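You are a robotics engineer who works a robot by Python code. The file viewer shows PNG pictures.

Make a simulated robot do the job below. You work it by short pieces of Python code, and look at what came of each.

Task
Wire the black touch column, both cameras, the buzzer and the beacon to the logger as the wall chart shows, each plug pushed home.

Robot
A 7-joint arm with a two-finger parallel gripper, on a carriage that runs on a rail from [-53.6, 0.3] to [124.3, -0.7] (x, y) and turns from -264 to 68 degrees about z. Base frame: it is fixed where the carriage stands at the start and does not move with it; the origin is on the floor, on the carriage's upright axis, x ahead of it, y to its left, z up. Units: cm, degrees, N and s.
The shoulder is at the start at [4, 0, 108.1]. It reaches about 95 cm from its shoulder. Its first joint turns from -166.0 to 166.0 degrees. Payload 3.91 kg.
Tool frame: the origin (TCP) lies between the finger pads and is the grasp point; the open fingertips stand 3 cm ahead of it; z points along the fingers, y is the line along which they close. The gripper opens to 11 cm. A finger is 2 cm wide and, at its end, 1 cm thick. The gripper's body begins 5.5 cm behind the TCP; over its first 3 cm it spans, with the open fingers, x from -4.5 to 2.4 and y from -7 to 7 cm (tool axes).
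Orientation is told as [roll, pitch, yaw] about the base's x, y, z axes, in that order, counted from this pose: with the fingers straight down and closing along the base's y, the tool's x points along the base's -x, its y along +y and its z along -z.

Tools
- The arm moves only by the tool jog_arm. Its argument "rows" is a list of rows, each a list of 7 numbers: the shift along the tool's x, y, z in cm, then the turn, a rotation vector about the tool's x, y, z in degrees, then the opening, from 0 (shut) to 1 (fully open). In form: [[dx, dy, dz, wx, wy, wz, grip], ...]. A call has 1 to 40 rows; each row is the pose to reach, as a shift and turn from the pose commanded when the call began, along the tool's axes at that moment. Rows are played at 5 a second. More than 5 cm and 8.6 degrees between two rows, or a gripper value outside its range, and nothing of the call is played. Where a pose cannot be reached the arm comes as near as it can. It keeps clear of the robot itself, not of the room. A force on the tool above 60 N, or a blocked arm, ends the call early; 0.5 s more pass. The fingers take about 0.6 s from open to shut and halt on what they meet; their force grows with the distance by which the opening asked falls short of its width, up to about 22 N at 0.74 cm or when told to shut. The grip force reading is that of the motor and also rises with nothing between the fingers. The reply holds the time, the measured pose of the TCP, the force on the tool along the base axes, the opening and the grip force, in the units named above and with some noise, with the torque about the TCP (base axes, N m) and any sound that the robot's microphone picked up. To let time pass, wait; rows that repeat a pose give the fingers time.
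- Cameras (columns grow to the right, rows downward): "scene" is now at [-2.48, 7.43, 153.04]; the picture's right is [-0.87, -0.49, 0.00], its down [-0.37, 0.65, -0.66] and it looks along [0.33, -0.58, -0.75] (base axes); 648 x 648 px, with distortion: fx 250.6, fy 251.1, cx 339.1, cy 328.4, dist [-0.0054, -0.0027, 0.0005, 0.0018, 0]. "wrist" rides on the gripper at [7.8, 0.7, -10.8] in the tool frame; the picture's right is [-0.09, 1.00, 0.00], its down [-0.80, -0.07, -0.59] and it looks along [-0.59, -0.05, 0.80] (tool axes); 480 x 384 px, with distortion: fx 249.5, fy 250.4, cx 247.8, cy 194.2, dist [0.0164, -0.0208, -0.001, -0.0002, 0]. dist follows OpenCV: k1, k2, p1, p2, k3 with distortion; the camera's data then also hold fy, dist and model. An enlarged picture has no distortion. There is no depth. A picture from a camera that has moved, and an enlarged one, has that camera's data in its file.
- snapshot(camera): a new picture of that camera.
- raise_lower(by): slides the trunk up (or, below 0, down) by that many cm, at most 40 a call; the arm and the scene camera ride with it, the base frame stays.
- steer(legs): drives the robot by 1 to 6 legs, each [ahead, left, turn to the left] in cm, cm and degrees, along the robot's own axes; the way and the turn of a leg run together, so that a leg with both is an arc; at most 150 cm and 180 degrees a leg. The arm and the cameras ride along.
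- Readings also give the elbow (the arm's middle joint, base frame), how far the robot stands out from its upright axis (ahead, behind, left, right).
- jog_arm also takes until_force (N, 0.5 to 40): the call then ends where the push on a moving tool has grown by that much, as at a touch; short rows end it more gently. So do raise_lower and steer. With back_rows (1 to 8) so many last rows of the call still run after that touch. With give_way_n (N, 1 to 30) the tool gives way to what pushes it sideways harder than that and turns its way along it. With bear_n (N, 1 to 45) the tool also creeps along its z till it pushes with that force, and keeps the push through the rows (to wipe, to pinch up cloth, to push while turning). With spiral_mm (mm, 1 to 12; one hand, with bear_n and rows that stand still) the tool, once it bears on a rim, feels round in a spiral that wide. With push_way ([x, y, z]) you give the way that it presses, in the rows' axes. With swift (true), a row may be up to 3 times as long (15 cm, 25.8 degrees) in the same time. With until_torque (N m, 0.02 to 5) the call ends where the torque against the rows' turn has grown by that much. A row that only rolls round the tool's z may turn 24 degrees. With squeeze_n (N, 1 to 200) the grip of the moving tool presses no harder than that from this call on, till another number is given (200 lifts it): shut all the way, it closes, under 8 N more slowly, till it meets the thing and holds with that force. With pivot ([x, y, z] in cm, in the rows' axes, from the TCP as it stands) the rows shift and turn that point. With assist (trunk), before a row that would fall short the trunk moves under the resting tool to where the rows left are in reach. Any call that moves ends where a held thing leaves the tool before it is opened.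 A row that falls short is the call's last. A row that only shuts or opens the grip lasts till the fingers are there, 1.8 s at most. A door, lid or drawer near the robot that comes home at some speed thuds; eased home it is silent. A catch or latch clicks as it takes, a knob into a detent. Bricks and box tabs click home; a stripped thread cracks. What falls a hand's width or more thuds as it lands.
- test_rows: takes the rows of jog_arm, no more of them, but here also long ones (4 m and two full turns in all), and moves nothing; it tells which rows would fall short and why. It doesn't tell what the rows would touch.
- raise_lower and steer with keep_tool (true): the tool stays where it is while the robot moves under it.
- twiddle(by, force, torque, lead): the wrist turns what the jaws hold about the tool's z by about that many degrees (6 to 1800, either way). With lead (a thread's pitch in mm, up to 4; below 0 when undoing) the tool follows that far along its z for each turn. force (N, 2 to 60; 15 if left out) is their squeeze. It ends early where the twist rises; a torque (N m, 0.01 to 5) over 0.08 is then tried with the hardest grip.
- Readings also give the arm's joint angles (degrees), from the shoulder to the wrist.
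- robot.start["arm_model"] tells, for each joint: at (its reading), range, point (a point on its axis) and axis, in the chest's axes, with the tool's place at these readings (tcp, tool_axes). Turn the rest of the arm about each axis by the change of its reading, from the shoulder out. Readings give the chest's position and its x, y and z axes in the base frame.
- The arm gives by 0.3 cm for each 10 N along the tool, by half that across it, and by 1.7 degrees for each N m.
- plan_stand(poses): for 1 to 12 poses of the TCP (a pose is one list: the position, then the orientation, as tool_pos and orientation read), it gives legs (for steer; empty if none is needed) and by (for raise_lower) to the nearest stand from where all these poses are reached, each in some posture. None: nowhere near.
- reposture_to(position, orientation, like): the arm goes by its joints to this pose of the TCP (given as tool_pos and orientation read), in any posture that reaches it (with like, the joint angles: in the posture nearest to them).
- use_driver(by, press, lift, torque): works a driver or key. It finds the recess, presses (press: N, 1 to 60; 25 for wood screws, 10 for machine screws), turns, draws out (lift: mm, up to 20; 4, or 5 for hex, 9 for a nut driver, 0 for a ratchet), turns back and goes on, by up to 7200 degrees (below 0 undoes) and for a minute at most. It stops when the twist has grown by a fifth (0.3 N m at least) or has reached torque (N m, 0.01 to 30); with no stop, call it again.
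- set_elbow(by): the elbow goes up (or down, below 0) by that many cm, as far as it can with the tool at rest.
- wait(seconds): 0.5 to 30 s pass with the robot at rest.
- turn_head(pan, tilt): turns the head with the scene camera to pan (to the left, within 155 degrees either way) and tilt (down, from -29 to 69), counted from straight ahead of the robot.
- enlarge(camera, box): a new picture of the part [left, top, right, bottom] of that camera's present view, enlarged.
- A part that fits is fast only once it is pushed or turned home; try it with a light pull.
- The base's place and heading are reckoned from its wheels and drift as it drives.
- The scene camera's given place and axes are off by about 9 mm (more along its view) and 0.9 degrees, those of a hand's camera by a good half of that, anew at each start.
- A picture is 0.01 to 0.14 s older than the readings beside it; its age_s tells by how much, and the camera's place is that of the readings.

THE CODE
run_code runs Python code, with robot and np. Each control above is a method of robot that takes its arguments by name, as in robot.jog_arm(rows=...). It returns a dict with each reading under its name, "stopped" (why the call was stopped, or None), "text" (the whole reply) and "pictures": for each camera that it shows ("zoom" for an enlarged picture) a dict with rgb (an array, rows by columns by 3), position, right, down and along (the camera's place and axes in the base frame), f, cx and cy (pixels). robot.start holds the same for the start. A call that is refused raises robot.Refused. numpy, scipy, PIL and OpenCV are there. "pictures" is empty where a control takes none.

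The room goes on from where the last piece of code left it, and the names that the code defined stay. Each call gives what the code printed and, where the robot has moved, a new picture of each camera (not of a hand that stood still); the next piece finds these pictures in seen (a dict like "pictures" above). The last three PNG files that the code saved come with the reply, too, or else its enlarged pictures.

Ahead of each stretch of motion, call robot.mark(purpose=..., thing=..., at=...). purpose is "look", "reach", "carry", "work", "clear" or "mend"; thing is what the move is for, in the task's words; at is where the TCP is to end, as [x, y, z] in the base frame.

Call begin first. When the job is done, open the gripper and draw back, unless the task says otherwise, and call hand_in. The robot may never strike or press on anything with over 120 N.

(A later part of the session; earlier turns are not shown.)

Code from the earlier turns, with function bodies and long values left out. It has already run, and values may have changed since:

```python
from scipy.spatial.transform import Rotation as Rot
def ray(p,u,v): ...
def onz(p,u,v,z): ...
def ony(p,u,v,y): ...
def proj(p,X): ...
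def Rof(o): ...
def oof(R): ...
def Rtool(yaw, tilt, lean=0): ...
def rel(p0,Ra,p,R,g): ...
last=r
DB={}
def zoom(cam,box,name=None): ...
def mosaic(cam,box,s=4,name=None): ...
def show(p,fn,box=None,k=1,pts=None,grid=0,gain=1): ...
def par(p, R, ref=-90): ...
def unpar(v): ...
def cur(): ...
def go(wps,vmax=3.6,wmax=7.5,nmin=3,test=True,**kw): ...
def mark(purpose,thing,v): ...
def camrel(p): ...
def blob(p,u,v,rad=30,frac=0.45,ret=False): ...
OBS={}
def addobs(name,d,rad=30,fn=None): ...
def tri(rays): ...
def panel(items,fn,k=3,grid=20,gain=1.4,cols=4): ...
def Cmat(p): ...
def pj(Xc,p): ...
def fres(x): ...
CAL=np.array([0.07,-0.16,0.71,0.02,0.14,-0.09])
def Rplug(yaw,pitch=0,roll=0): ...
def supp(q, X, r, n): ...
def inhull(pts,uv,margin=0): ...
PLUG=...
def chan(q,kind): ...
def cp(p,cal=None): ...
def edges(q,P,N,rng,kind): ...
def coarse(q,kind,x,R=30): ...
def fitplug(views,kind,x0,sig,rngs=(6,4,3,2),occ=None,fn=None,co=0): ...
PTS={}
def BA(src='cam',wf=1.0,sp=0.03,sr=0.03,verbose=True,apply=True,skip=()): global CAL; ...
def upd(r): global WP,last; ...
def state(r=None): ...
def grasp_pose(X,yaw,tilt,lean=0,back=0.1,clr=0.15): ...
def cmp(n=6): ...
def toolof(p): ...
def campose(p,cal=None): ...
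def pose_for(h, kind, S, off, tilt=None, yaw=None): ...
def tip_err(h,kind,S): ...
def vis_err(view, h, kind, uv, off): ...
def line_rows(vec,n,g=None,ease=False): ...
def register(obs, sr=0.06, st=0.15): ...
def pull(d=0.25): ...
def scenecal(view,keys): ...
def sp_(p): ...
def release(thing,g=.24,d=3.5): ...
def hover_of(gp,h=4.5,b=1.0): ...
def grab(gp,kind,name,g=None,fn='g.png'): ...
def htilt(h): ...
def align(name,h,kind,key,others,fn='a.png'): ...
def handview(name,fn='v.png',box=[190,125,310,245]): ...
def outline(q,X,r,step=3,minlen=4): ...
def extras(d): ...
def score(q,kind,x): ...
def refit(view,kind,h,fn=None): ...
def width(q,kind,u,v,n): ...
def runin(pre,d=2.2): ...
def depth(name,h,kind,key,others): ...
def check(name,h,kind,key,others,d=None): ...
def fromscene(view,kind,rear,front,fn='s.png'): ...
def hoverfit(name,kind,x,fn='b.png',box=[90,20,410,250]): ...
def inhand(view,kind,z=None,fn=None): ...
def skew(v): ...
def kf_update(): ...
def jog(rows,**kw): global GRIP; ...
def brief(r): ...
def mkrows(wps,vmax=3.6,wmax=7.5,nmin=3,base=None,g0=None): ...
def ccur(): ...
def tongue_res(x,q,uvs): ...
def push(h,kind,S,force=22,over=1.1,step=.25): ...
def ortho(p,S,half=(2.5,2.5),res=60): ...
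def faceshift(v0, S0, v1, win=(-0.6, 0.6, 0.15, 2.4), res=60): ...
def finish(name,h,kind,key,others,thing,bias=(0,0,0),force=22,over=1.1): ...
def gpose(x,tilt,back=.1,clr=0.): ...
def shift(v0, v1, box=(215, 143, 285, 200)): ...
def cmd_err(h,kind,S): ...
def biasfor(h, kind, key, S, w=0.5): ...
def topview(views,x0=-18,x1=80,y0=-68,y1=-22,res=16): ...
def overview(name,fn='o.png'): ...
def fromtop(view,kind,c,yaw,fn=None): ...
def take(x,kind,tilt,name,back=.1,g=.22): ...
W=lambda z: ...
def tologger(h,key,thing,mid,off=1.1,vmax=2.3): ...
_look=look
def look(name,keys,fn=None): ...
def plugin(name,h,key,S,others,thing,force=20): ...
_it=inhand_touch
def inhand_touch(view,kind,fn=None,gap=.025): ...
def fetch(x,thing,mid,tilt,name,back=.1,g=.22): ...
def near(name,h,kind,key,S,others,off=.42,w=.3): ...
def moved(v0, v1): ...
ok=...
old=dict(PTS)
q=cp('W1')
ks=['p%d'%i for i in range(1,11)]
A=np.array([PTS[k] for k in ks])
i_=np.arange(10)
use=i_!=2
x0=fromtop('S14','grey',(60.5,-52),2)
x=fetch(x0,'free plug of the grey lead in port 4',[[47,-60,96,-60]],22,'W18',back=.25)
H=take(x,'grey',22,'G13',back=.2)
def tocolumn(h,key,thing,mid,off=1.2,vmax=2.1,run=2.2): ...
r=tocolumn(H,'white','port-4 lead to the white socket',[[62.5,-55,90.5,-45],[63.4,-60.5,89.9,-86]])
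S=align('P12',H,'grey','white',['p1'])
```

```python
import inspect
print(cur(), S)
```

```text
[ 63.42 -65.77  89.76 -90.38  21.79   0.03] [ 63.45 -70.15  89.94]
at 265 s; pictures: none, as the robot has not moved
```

```python
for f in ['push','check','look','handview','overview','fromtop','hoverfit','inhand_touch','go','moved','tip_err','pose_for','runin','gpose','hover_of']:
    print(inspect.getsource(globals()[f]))
ok=plugin('R12',H,'white',S,['p1'],'port-4 lead into the white socket')
```

```text
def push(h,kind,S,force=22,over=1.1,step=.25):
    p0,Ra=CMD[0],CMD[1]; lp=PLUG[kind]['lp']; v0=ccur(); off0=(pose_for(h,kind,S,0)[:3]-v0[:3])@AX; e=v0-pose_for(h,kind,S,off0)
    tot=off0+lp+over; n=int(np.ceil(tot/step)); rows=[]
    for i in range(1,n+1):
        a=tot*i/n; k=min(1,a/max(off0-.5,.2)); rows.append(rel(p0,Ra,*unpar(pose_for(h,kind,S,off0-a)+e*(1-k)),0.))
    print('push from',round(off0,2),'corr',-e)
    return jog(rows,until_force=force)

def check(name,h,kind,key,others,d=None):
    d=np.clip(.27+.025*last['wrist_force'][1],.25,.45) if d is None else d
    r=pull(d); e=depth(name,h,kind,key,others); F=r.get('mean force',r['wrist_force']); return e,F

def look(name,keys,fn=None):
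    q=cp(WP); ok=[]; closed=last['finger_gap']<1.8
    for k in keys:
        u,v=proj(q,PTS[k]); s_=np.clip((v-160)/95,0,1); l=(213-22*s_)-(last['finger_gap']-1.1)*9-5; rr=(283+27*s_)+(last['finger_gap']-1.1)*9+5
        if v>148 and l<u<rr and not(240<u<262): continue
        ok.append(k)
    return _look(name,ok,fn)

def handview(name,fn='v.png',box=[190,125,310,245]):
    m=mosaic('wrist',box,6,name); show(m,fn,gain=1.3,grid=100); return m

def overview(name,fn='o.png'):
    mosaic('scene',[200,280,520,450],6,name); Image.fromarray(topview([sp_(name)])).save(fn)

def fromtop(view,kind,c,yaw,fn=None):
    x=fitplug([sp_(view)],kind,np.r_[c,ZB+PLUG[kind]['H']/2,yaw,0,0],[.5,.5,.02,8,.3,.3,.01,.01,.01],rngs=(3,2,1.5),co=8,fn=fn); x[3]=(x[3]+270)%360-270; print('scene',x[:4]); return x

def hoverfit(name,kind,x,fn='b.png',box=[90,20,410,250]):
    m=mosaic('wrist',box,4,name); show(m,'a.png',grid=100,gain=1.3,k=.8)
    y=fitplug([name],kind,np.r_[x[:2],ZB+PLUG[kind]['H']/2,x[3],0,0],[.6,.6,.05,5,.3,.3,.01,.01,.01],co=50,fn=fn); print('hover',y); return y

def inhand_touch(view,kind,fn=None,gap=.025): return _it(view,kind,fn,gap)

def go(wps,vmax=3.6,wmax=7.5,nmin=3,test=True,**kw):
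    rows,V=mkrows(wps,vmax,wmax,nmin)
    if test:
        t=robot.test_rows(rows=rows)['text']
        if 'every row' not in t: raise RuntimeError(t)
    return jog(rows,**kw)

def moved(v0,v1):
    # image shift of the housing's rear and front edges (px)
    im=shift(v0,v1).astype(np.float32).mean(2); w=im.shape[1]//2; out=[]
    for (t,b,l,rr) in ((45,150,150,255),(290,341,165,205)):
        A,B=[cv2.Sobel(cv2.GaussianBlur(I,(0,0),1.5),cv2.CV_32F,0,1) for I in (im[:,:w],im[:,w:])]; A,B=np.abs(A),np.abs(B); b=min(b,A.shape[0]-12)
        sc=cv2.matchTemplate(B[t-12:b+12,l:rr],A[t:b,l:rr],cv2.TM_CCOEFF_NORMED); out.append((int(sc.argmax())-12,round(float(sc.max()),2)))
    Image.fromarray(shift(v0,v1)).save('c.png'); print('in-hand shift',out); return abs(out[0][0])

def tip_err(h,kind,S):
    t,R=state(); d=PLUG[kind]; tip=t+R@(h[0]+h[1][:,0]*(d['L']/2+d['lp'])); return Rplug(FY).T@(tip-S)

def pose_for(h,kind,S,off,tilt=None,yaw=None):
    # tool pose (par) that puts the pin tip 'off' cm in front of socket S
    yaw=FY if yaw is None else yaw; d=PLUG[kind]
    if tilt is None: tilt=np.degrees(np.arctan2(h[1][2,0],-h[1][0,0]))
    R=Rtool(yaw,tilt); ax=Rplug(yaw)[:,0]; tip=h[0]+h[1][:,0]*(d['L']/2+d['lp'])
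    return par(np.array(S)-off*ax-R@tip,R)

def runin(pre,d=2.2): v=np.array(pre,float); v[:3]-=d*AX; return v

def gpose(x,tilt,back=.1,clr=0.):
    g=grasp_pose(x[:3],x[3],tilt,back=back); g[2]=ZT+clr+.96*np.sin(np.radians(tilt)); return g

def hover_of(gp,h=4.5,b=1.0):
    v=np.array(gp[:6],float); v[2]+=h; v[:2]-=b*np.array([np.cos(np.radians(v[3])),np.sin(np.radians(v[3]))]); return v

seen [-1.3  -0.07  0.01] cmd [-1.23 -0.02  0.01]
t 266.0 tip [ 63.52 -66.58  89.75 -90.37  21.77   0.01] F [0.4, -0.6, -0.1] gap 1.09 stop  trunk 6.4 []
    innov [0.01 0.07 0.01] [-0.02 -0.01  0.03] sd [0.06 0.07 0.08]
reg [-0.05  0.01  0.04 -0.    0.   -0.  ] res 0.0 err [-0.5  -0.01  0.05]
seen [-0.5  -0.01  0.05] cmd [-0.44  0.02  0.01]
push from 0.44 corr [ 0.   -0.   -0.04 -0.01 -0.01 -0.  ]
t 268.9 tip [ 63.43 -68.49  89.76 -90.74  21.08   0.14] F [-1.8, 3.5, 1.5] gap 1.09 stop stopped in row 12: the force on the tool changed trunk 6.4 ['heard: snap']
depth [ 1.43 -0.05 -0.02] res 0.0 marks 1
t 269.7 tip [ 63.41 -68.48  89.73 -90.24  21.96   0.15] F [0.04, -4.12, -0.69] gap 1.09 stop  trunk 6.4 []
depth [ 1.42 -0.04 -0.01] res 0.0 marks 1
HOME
at 270 s; pictures: scene, wrist, a.png, v.png
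```

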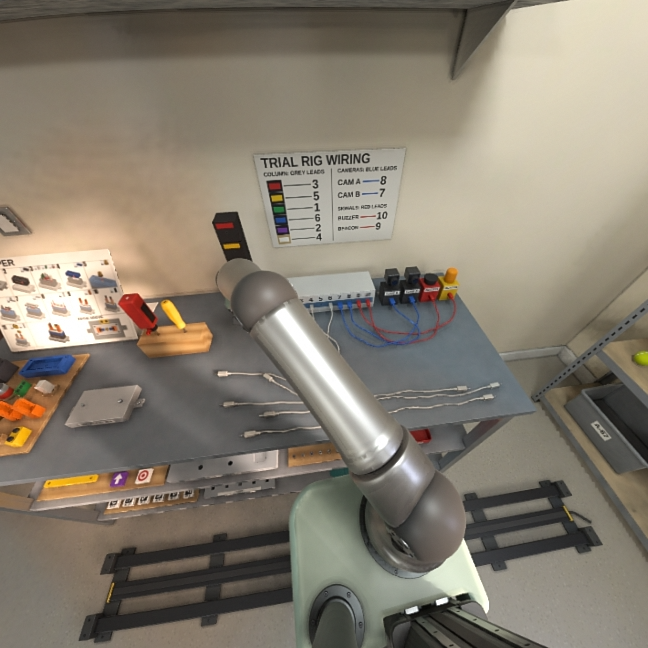

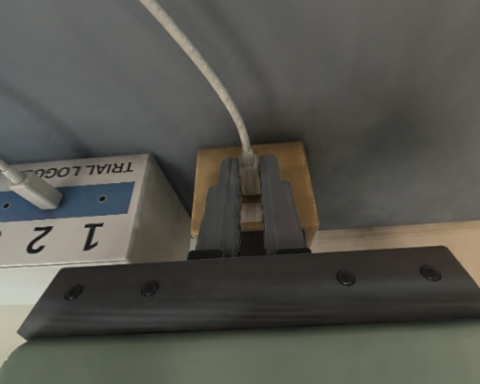

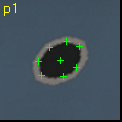

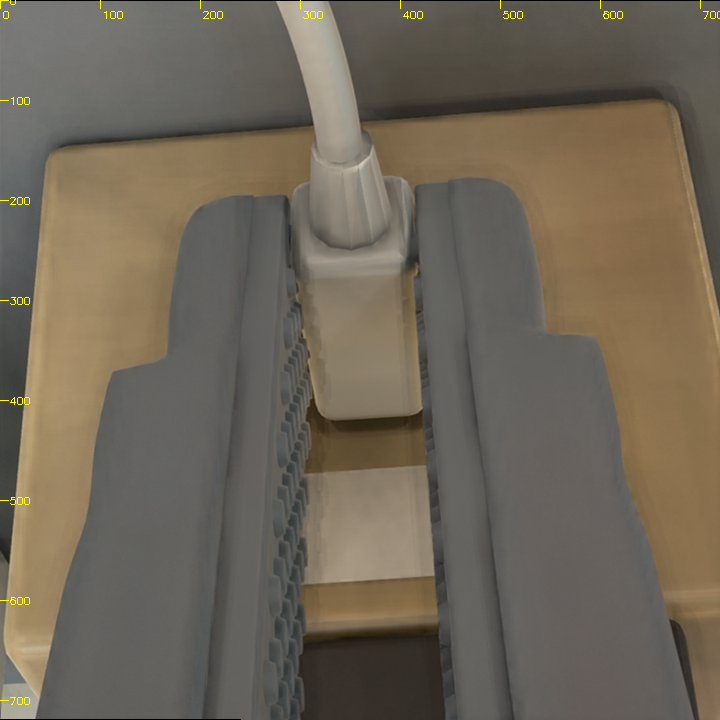

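```python
release('port-4 lead at the white socket',g=.18)
overview('S15')
x2=fromtop('S15','grey',(72.2,-46.8),0,'b.png')
m=mosaic('scene',[200,350,320,450],6,'S15b'); show(m,'a.png',grid=100)
```

```text
t 271.2 tip [ 63.51 -67.    92.88 -90.22  21.55   0.18] F [0.6, 0.2, 0.2] gap 2.01 stop  trunk 6.4 []
    innov [-0.01 -0.14 -0.07] [ 0.19 -0.18  0.18] sd [0.08 0.14 0.08]
scene [ 71.94 -46.79  86.58  -4.8 ]
at 271 s; pictures: scene, wrist, o.png, b.png, a.png
```

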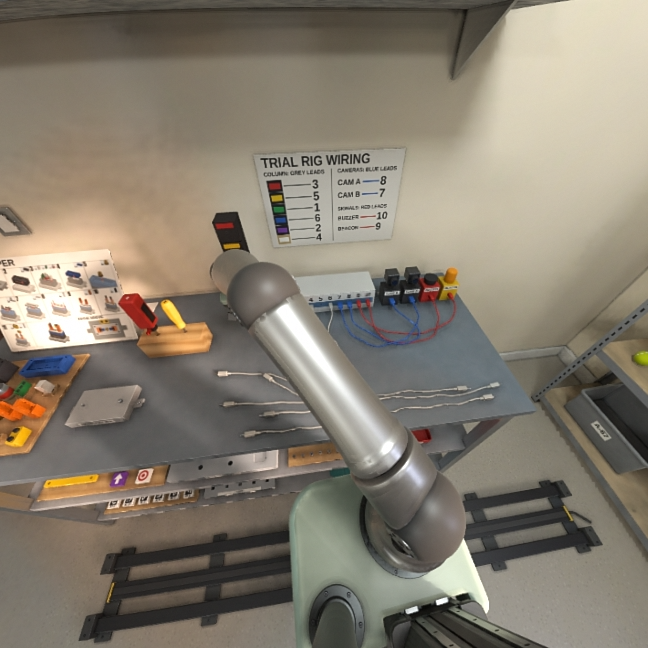

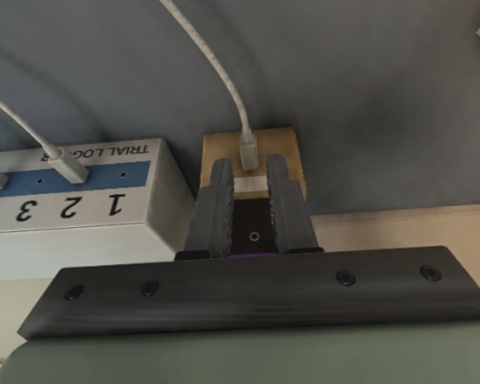

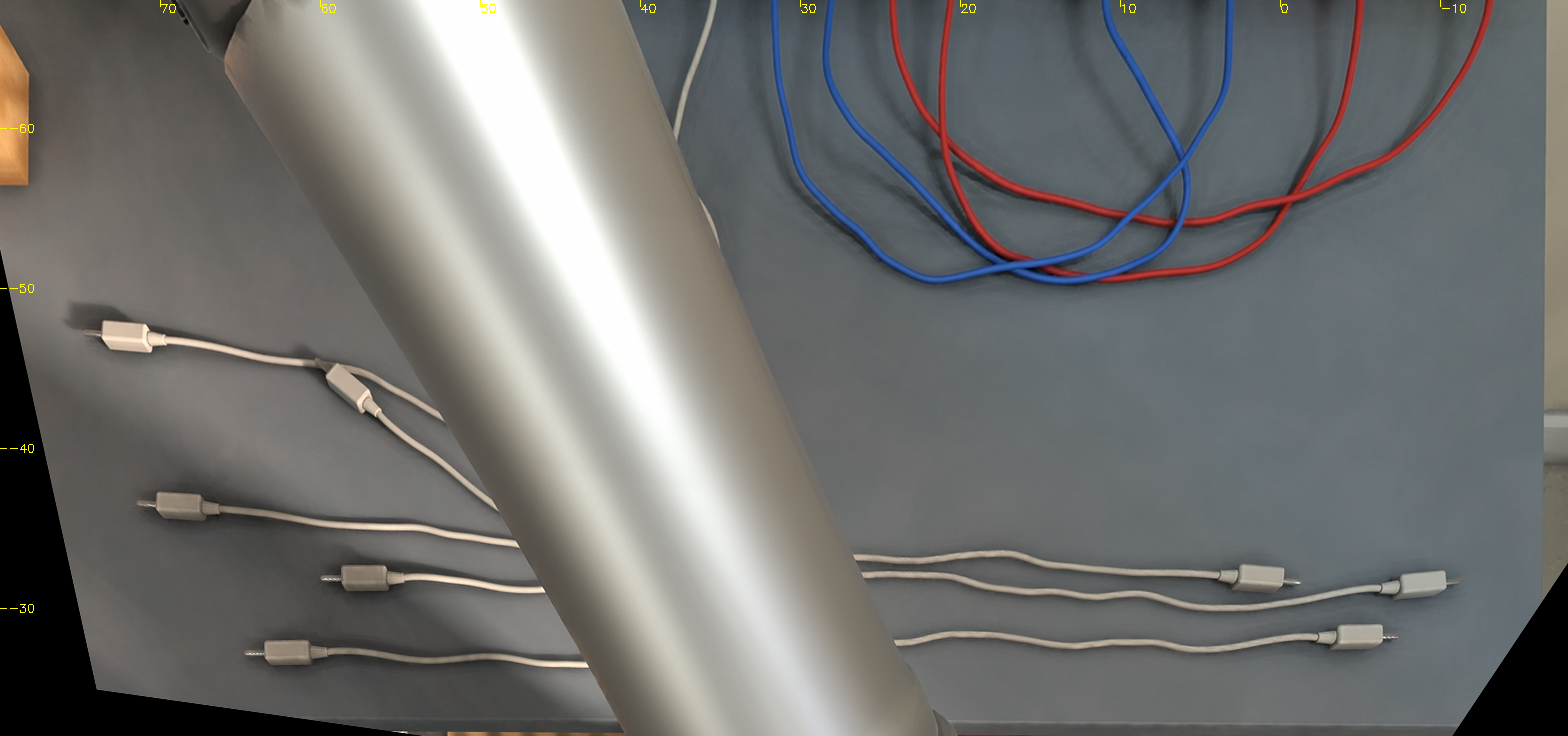

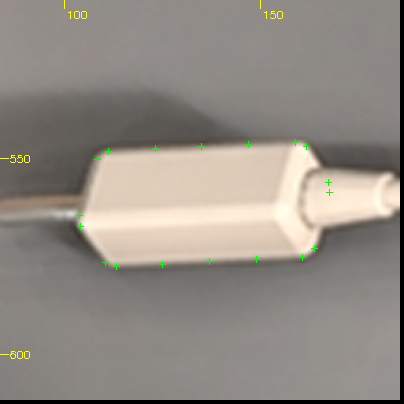

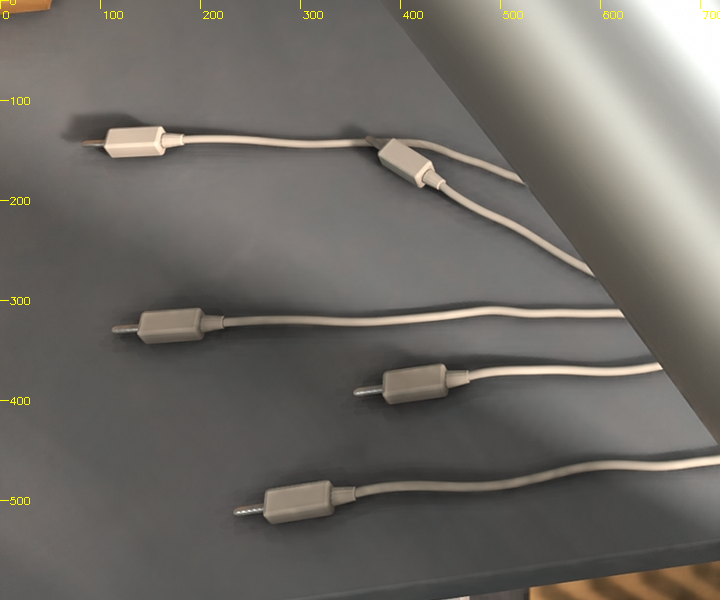

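```python
ob=_look('C12',['purple','p1','p3'],'c.png'); print(ob)
x,e=register([o for o in ob if o[1]!='purple']); print(x,e)
print(ony(cp('C12_purple'),*OBS[('C12_purple','purple')],PTS['purple'][1]-x[1])+x[:3],PTS['purple'])
y=fetch(x2,'free plug of the port-2 lead',[[64.3,-60,94.5,-74],[68.8,-50.5,93.5,-22]],22,'W19',back=.2)
```

```text
[('C12_purple', 'purple'), ('C12_p1', 'p1'), ('C12_p3', 'p3')]
[-0.02  0.05  0.04  0.   -0.   -0.01] [ 0.13  0.16 -0.15 -0.16]
[ 63.44 -70.14  95.93] [ 63.45 -70.14  95.93]
t 274.5 tip [ 71.09 -46.66  90.02  -4.85  21.98  -0.1 ] F [-0.6, -0.2, -0.1] gap 2.41 stop  trunk 6.4 []
    innov [0.05 0.06 0.21] [-0.1   0.03 -0.06] sd [0.07 0.1  0.08]
hover [ 71.93 -46.75  86.63  -4.82  -0.05   0.36   2.71   1.19   1.17]
at 274 s; pictures: scene, wrist, c.png, a.png, b.png
```

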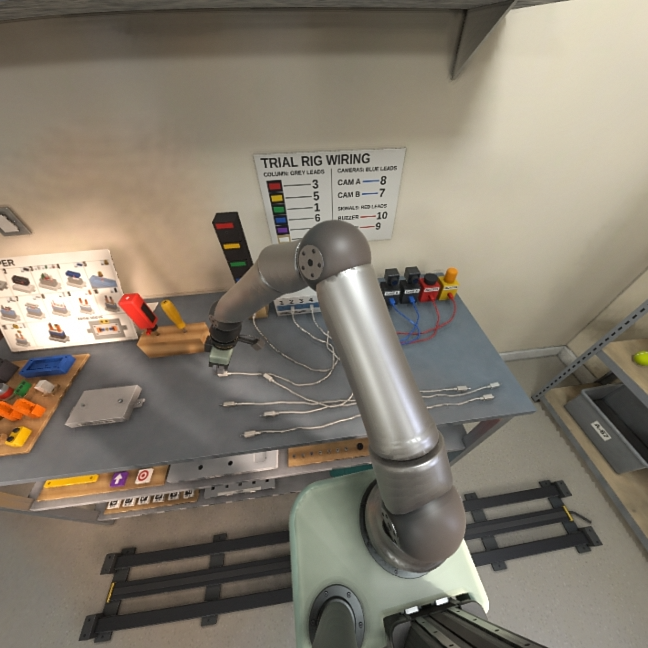

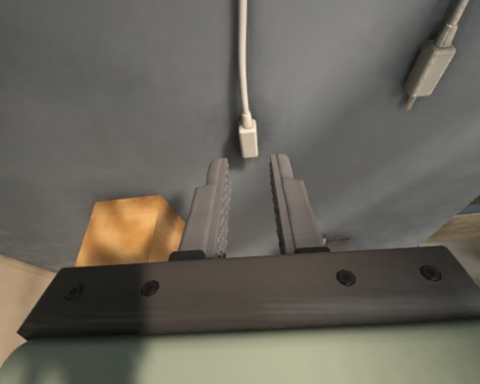

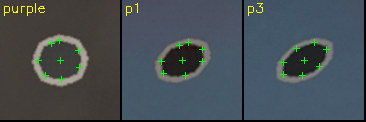

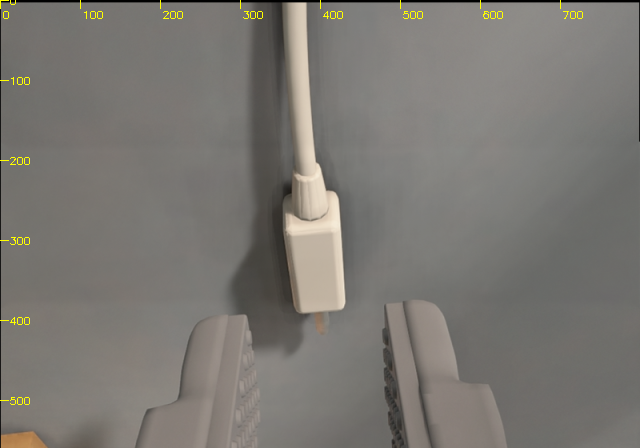

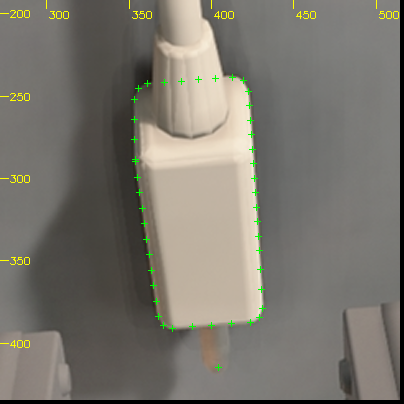

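```python
H=take(y,'grey',22,'G14',back=.2); print(H)
overview('S16')
```

```text
t 277.2 tip [ 71.69 -46.65  86.37  -4.8   22.02  -0.01] F [0.7, 0.1, 0.3] gap 2.41 stop stopped in row 9: the force on the tool changed  trunk 6.4 []
    innov [-0.04  0.08  0.  ] [-0.01 -0.02  0.03] sd [0.08 0.09 0.14]
height over touch -0.04
t 277.7 tip [ 71.69 -46.65  86.37  -4.8   22.03  -0.01] F [-0.35, -0.03, 0.08] gap 1.06 stop  trunk 6.4 []
plug [ 72.15 -46.3   86.56  -4.46   0.1   -0.06   2.72   1.29   1.18] in hand [-0.47  0.39  2.99] axis [-0.93  0.01  0.37] tilt 21.93
(array([-0.47,  0.39,  2.99]), array([[-0.93,  0.01, -0.37],
       [ 0.01,  1.  ,  0.  ],
       [ 0.37, -0.  , -0.93]]))
at 278 s; pictures: scene, wrist, gv.png, g.png, o.png
```

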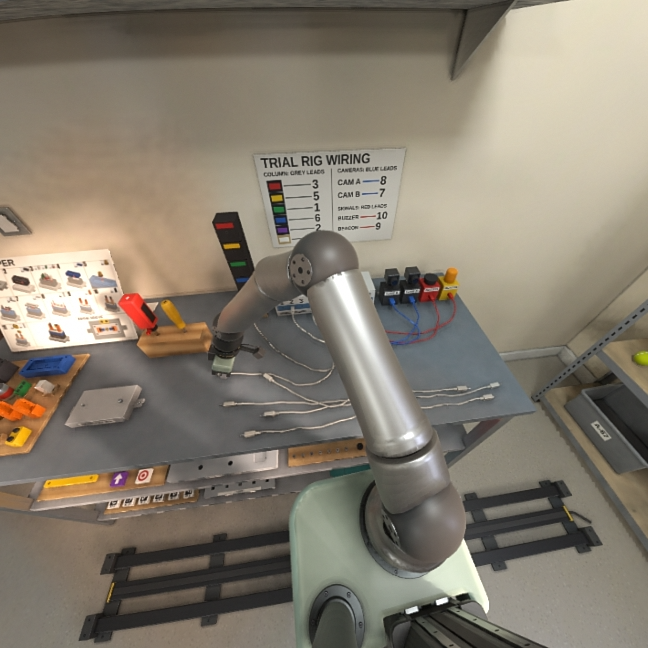

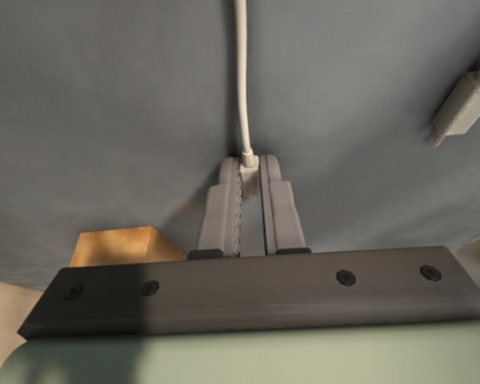

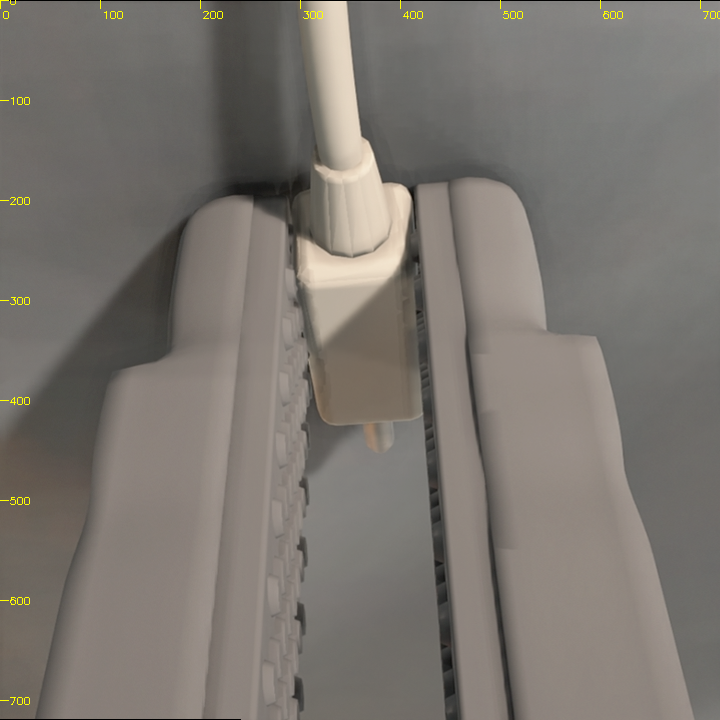

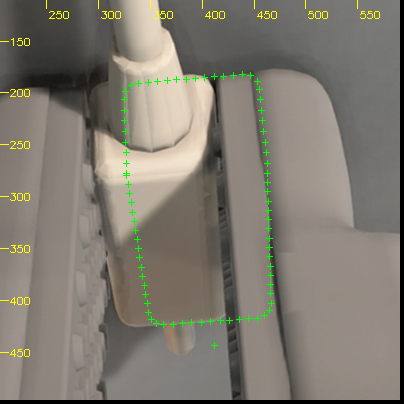

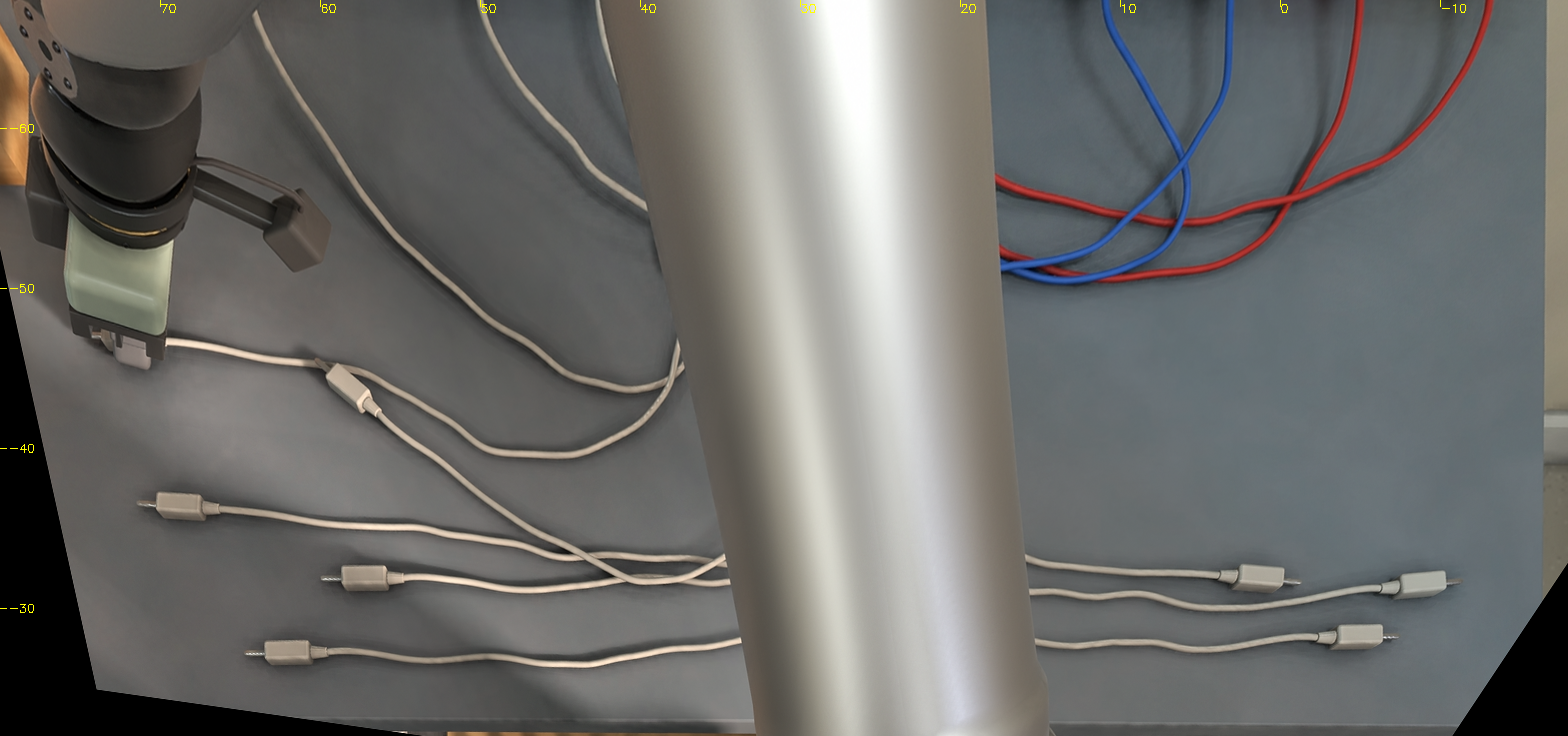

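```python
print(moved('G13','G14'))
```

```text
in-hand shift [(6, 0.88), (5, 0.74)]
6
at 278 s; pictures: c.png
```

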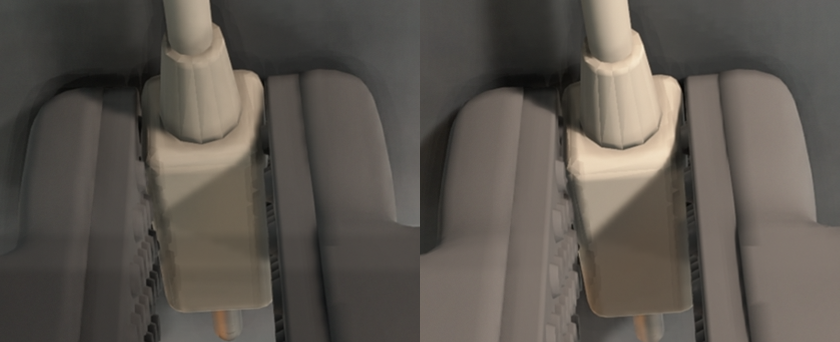

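```python
def inhand_touch(view,kind,fn=None,gap=.025):
    p=DB[view]; t,Rt=toolof(p); v=par(t,Rt); hh=.57; ax=Rplug(v[3])[:,0]; best=[]
    for a in (0,.15,.3,.45,.6):
        x0=np.r_[v[:2]+a*ax[:2],v[2]+hh-.96*np.sin(np.radians(v[4]))-gap,v[3],0,v[5]]
        x=fitplug([view],kind,x0,[.1,.1,.008,.2,.3,.2,.02,.02,.02],rngs=(8,5,3,2))
        hy=(Rt.T@(x[:3]-t))[1]; best.append((score(cp(view),kind,x[:9])-(100 if abs(hy)>.15 else 0),x))
    x=max(best,key=lambda b:b[0])[1]
    if fn: fitplug([view],kind,x,[1e-4]*9,rngs=(1,),fn=fn)
    h=(Rt.T@(x[:3]-t),Rt.T@Rplug(*x[3:6])); print('scores',[round(float(b[0]),1) for b in best],'plug',x,'in hand',h[0],'axis',h[1][:,0],'tilt',round(htilt(h),2)); return h
H13=inhand_touch('G13','grey'); print(_it('G13','grey',None,.025)[0])
H=inhand_touch('G14','grey','g.png')
```

```text
scores [22.9, 22.9, 22.9, 23.0, 23.0] plug [ 60.53 -51.88  86.5    3.29   0.15  -0.03   2.73   1.15   1.2 ] in hand [-0.36 -0.01  2.94] axis [-0.93 -0.    0.37] tilt 21.75
plug [ 60.53 -51.88  86.5    3.29   0.15  -0.03   2.72   1.15   1.2 ] in hand [-0.36 -0.01  2.94] axis [-0.93 -0.    0.37] tilt 21.75
[-0.36 -0.01  2.94]
scores [26.0, 28.3, 28.1, 28.2, 28.2] plug [ 72.09 -46.69  86.56  -5.01   0.22  -0.07   2.73   1.14   1.2 ] in hand [-0.44 -0.    2.98] axis [-0.93 -0.    0.37] tilt 21.8
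at 278 s; pictures: g.png
```

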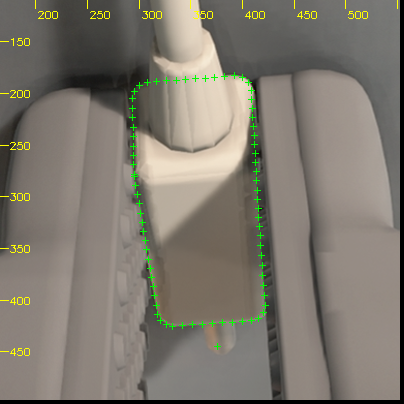

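```python
z=PTS['purple'][2]
tocolumn(H,'purple','port-2 lead to the purple socket',[[69.5,-52,90,-24],[65,-57,94.5,-62],[63.5,-61,z-.1,-87]])
handview('P13'); moved('G14','P13')
S=align('P13',H,'grey','purple',['white','p1'])
```

```text
t 282.0 tip [ 63.48 -65.78  95.65 -90.15  22.23  -0.2 ] F [-0.1, 0.1, 0.1] gap 1.06 stop  trunk 6.4 []
    innov [-0.01  0.03 -0.1 ] [-0.43  0.2   0.25] sd [0.07 0.08 0.1 ]
in-hand shift [(-7, 0.34), (0, 0.89)]
reg [-0.03  0.03 -0.02 -0.   -0.01  0.01] res [-1.1  -0.17  1.37 -0.35 -0.12  0.53]
socket [ 63.5  -70.17  95.96] map [ 63.48 -70.17  95.95] err [-1.24 -0.05 -0.09]
at 282 s; pictures: scene, wrist, v.png, c.png, a.png
```

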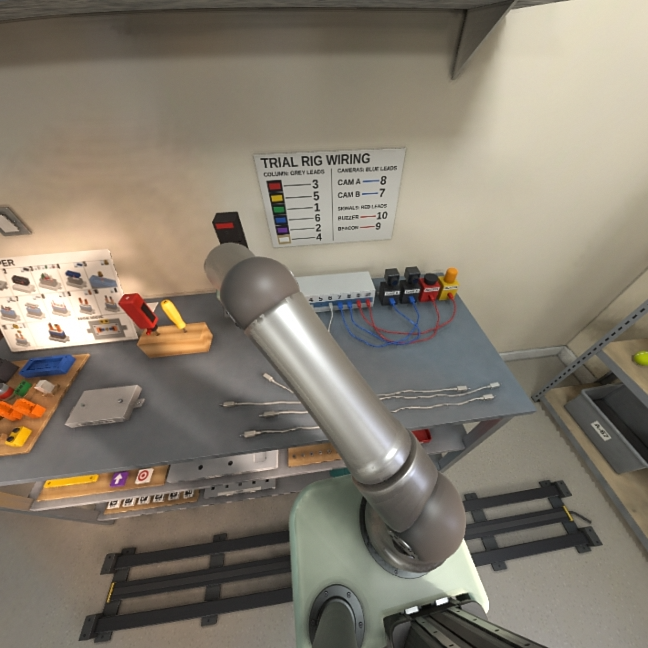

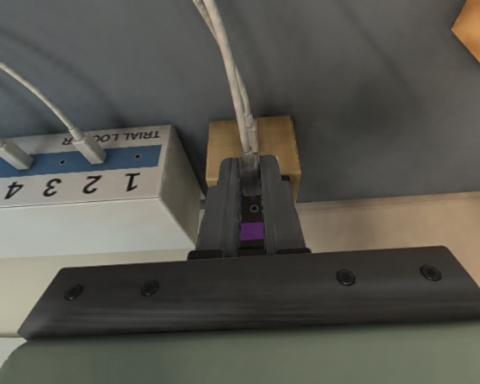

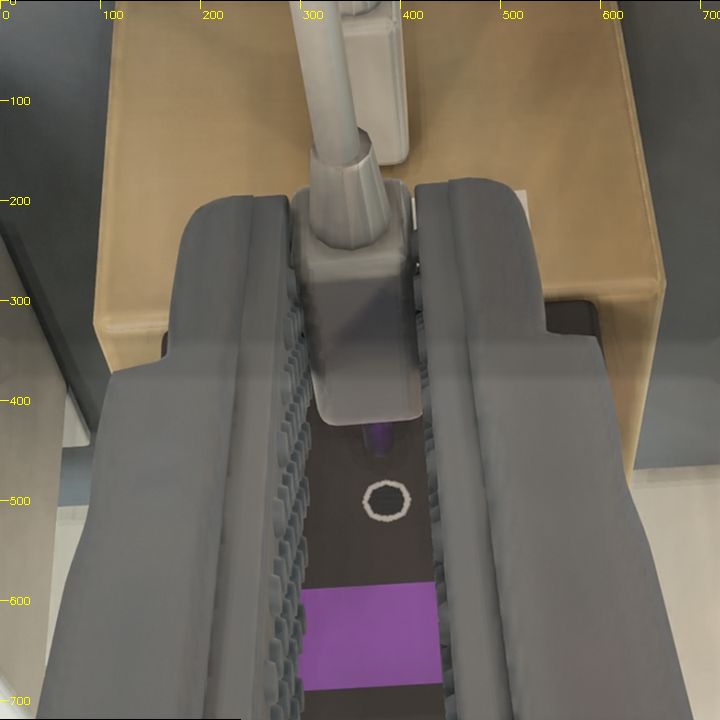

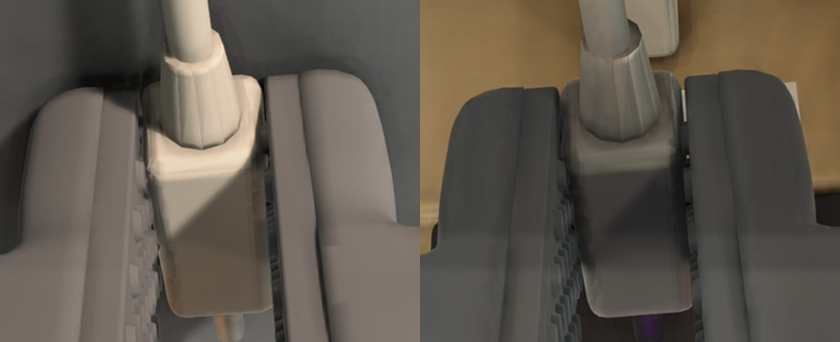

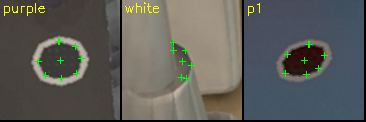

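```python
H0=H
H2=refit('P13','grey',H,'g.png')
S=align('P13',H2,'grey','purple',['p1','p3','p5'])
print(tip_err(H0,'grey',S),tip_err(H2,'grey',S))
print(PLUG['grey'])
```

```text
[(20.6, 3.0), (20.7, 3.4), (19.9, 3.7), (20.0, 4.1), (20.1, 4.4), (20.5, 12.6)]
plug [ 63.47 -66.19  95.8  -90.28   3.38   0.03   2.71   1.16   1.17] in hand [-0.44 -0.01  3.02] was [-0.44 -0.    2.98] tilt 18.85 was 21.8
reg [-0.05 -0.   -0.04 -0.    0.    0.  ] res [-0.03 -0.12 -0.03  0.13  0.02 -0.02]
socket [ 63.5  -70.13  95.98] map [ 63.5  -70.13  95.97] err [-1.19 -0.05 -0.01]
[-1.2  -0.05 -0.11] [-1.19 -0.05 -0.01]
{'L': 2.71, 'W': 1.16, 'H': 1.17, 'r': 0.15, 'lp': 1.4, 'rp': 0.175}
at 282 s; pictures: g.png, a.png
```

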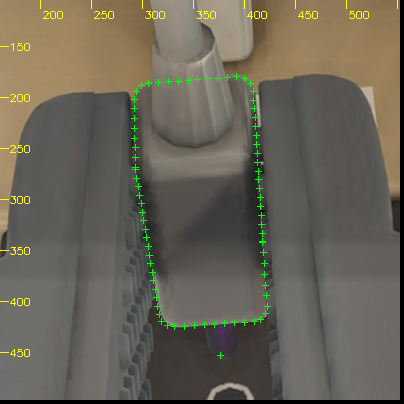

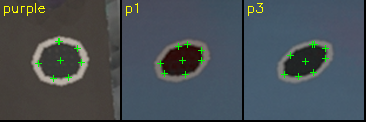

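```python
def retilt(h,tl,kind='grey'):
    d=PLUG[kind]; l=d['L']/2+d['lp']; tip=h[0]+h[1][:,0]*l
    for s in (1,-1):
        D=Rot.from_rotvec([0,s*(tl-htilt(h)),0],degrees=True).as_matrix(); R=D@h[1]; h2=(tip-R[:,0]*l,R)
        if abs(htilt(h2)-tl)<.1: return h2
H=retilt(H2,20.7); print(H[0],htilt(H),tip_err(H,'grey',S))
ok=plugin('R13',H,'purple',S,['p1','p3'],'port-2 lead into the purple socket')
```

```text
[-0.47 -0.01  2.93] 20.7 [-1.19 -0.05 -0.01]
seen [-1.19 -0.05 -0.01] cmd [-1.2   0.01  0.09]
t 283.2 tip [ 63.4  -66.57  95.69 -90.16  20.72  -0.01] F [0.3, 0.7, 0.1] gap 1.06 stop  trunk 6.4 []
    innov [-0.12 -0.03 -0.03] [-0.02  0.01  0.24] sd [0.06 0.07 0.08]
reg [-0.    0.07 -0.    0.    0.   -0.  ] res 0.1 err [-0.46 -0.09 -0.01]
seen [-0.46 -0.09 -0.01] cmd [-0.41  0.01  0.02]
push from 0.41 corr [ 0.06 -0.   -0.   -0.04 -0.   -0.01]
t 286.3 tip [ 63.43 -68.33  95.73 -90.42  19.89  -0.28] F [-0.6, 4.8, 1.9] gap 1.06 stop stopped in row 12: the force on the tool changed trunk 6.4 ['heard: snap']
depth [ 1.45 -0.01  0.01] res 0.1 marks 2
t 287.1 tip [ 63.56 -68.38  95.94 -90.35  20.81   0.32] F [1.88, -4.75, 1.24] gap 1.06 stop  trunk 6.4 []
depth [1.42 0.02 0.06] res 0.5 marks 2
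HOME
at 287 s; pictures: scene, wrist, a.png, v.png
```

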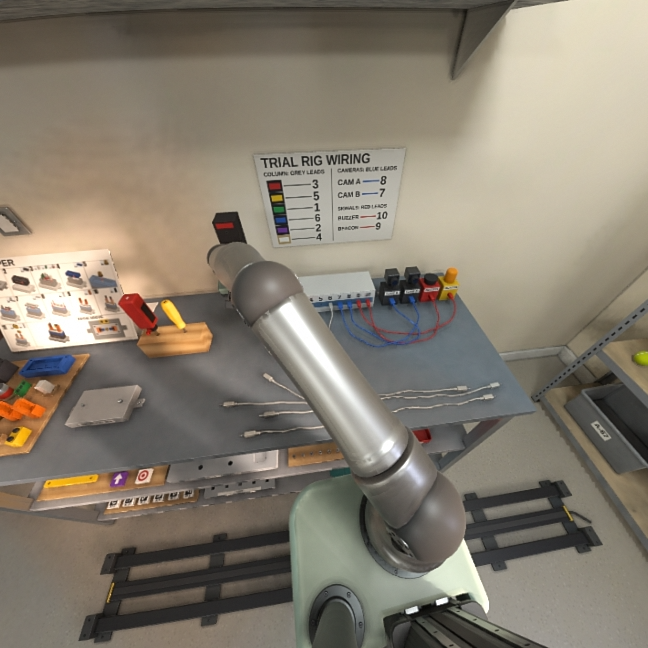

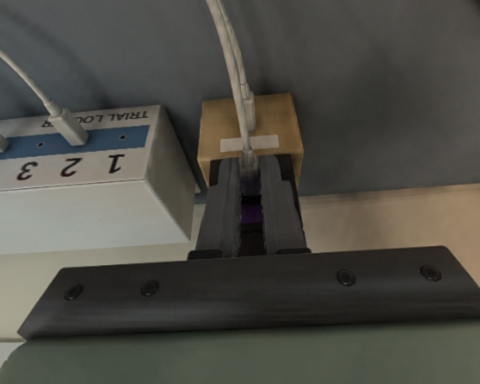

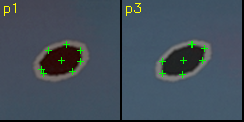

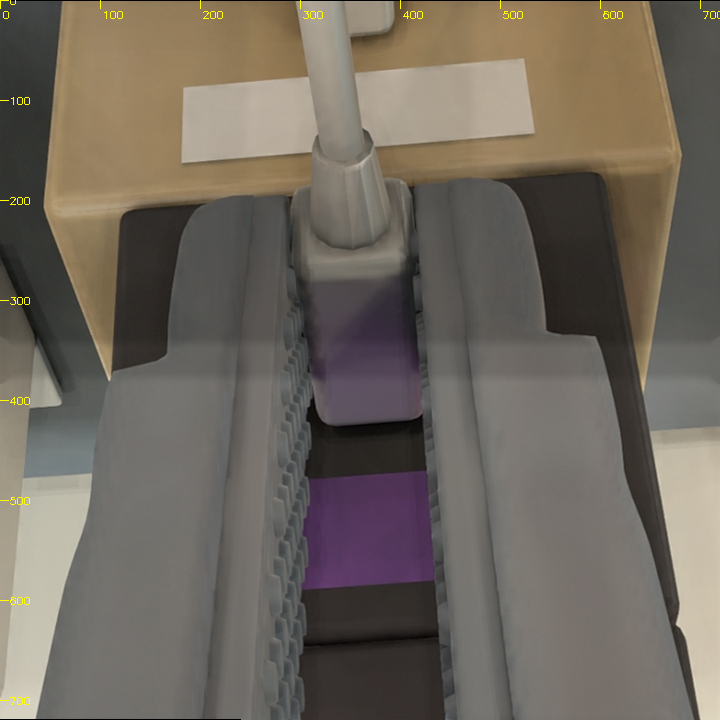

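```python
release('port-2 lead at the purple socket',g=.18)
overview('S17')
x1=fromtop('S17','grey',(58.2,-43.8),-42,'b.png')
ob=_look('C13',['blue','p1','p3'],'c.png')
x,e=register([o for o in ob if o[1]!='blue']); print(x,e)
print(ony(cp('C13_blue'),*OBS[('C13_blue','blue')],PTS['blue'][1]-x[1])+x[:3],PTS['blue'])
```

```text
t 289.0 tip [ 63.56 -67.2   99.07 -90.29  20.86   0.34] F [-0.3, -0.4, 0.2] gap 2.01 stop  trunk 6.4 []
    innov [-0.01 -0.45  0.08] [-0.16 -0.34  0.11] sd [0.08 0.14 0.08]
scene [ 58.11 -43.58  86.58 -40.  ]
[ 0.04  0.03 -0.05  0.   -0.   -0.  ] [ 0.04 -0.04 -0.   -0.02]
[ 63.47 -70.14 101.95] [ 63.45 -70.14 101.93]
at 289 s; pictures: scene, wrist, o.png, b.png, c.png
```

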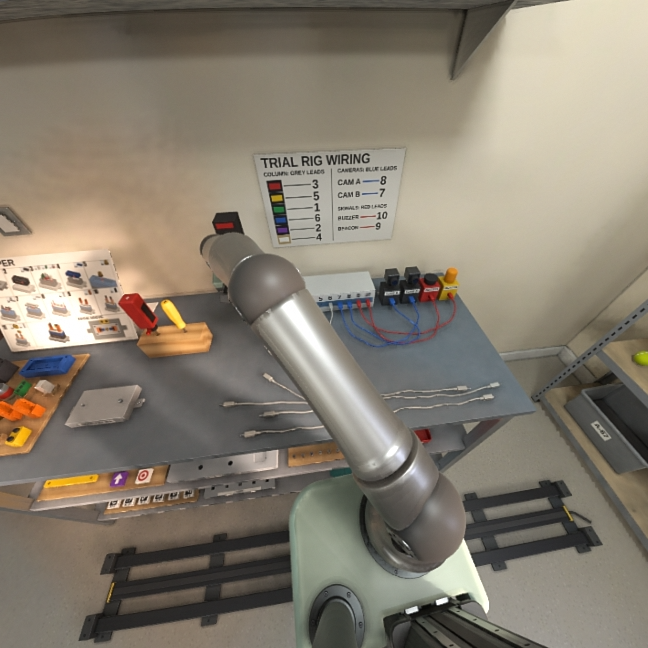

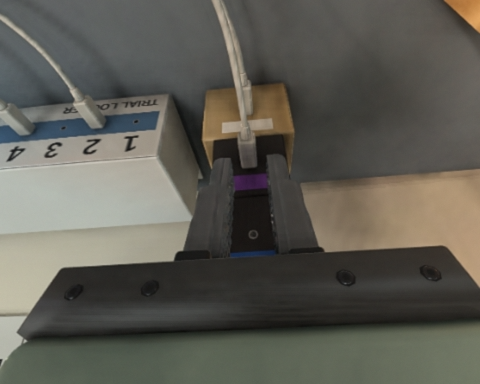

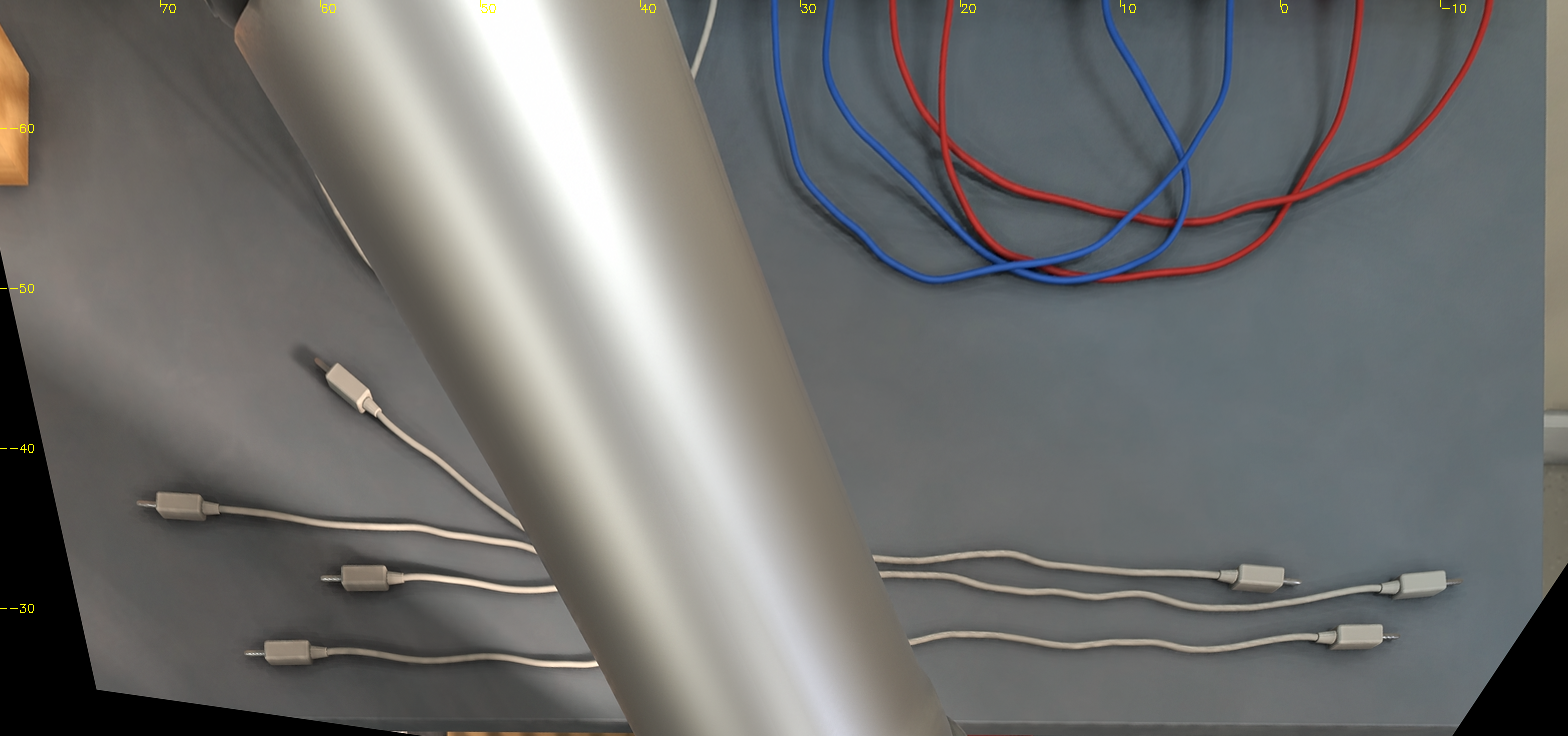

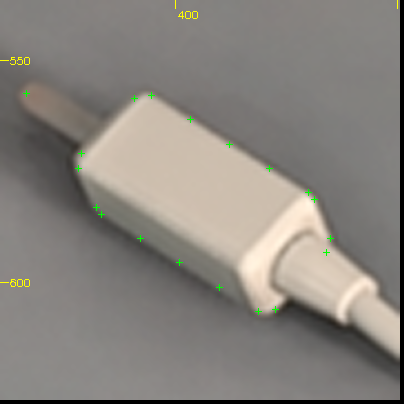

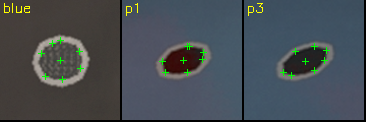

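```python
y=fetch(x1,'free plug of the port-6 lead',[[62.8,-59,99.5,-82],[58.8,-47.5,94.5,-50]],22.5,'W20',back=.15)
```

```text
t 291.5 tip [ 57.31 -42.93  89.72 -40.02  22.48   0.11] F [0.4, 0.0, -0.2] gap 2.39 stop  trunk 6.4 []
    innov [-0.15  0.1  -0.1 ] [ 0.1  -0.06 -0.02] sd [0.08 0.1  0.08]
hover [ 58.08 -43.54  86.62 -40.05  -0.06   0.38   2.71   1.18   1.17]
at 292 s; pictures: scene, wrist, a.png, b.png
```

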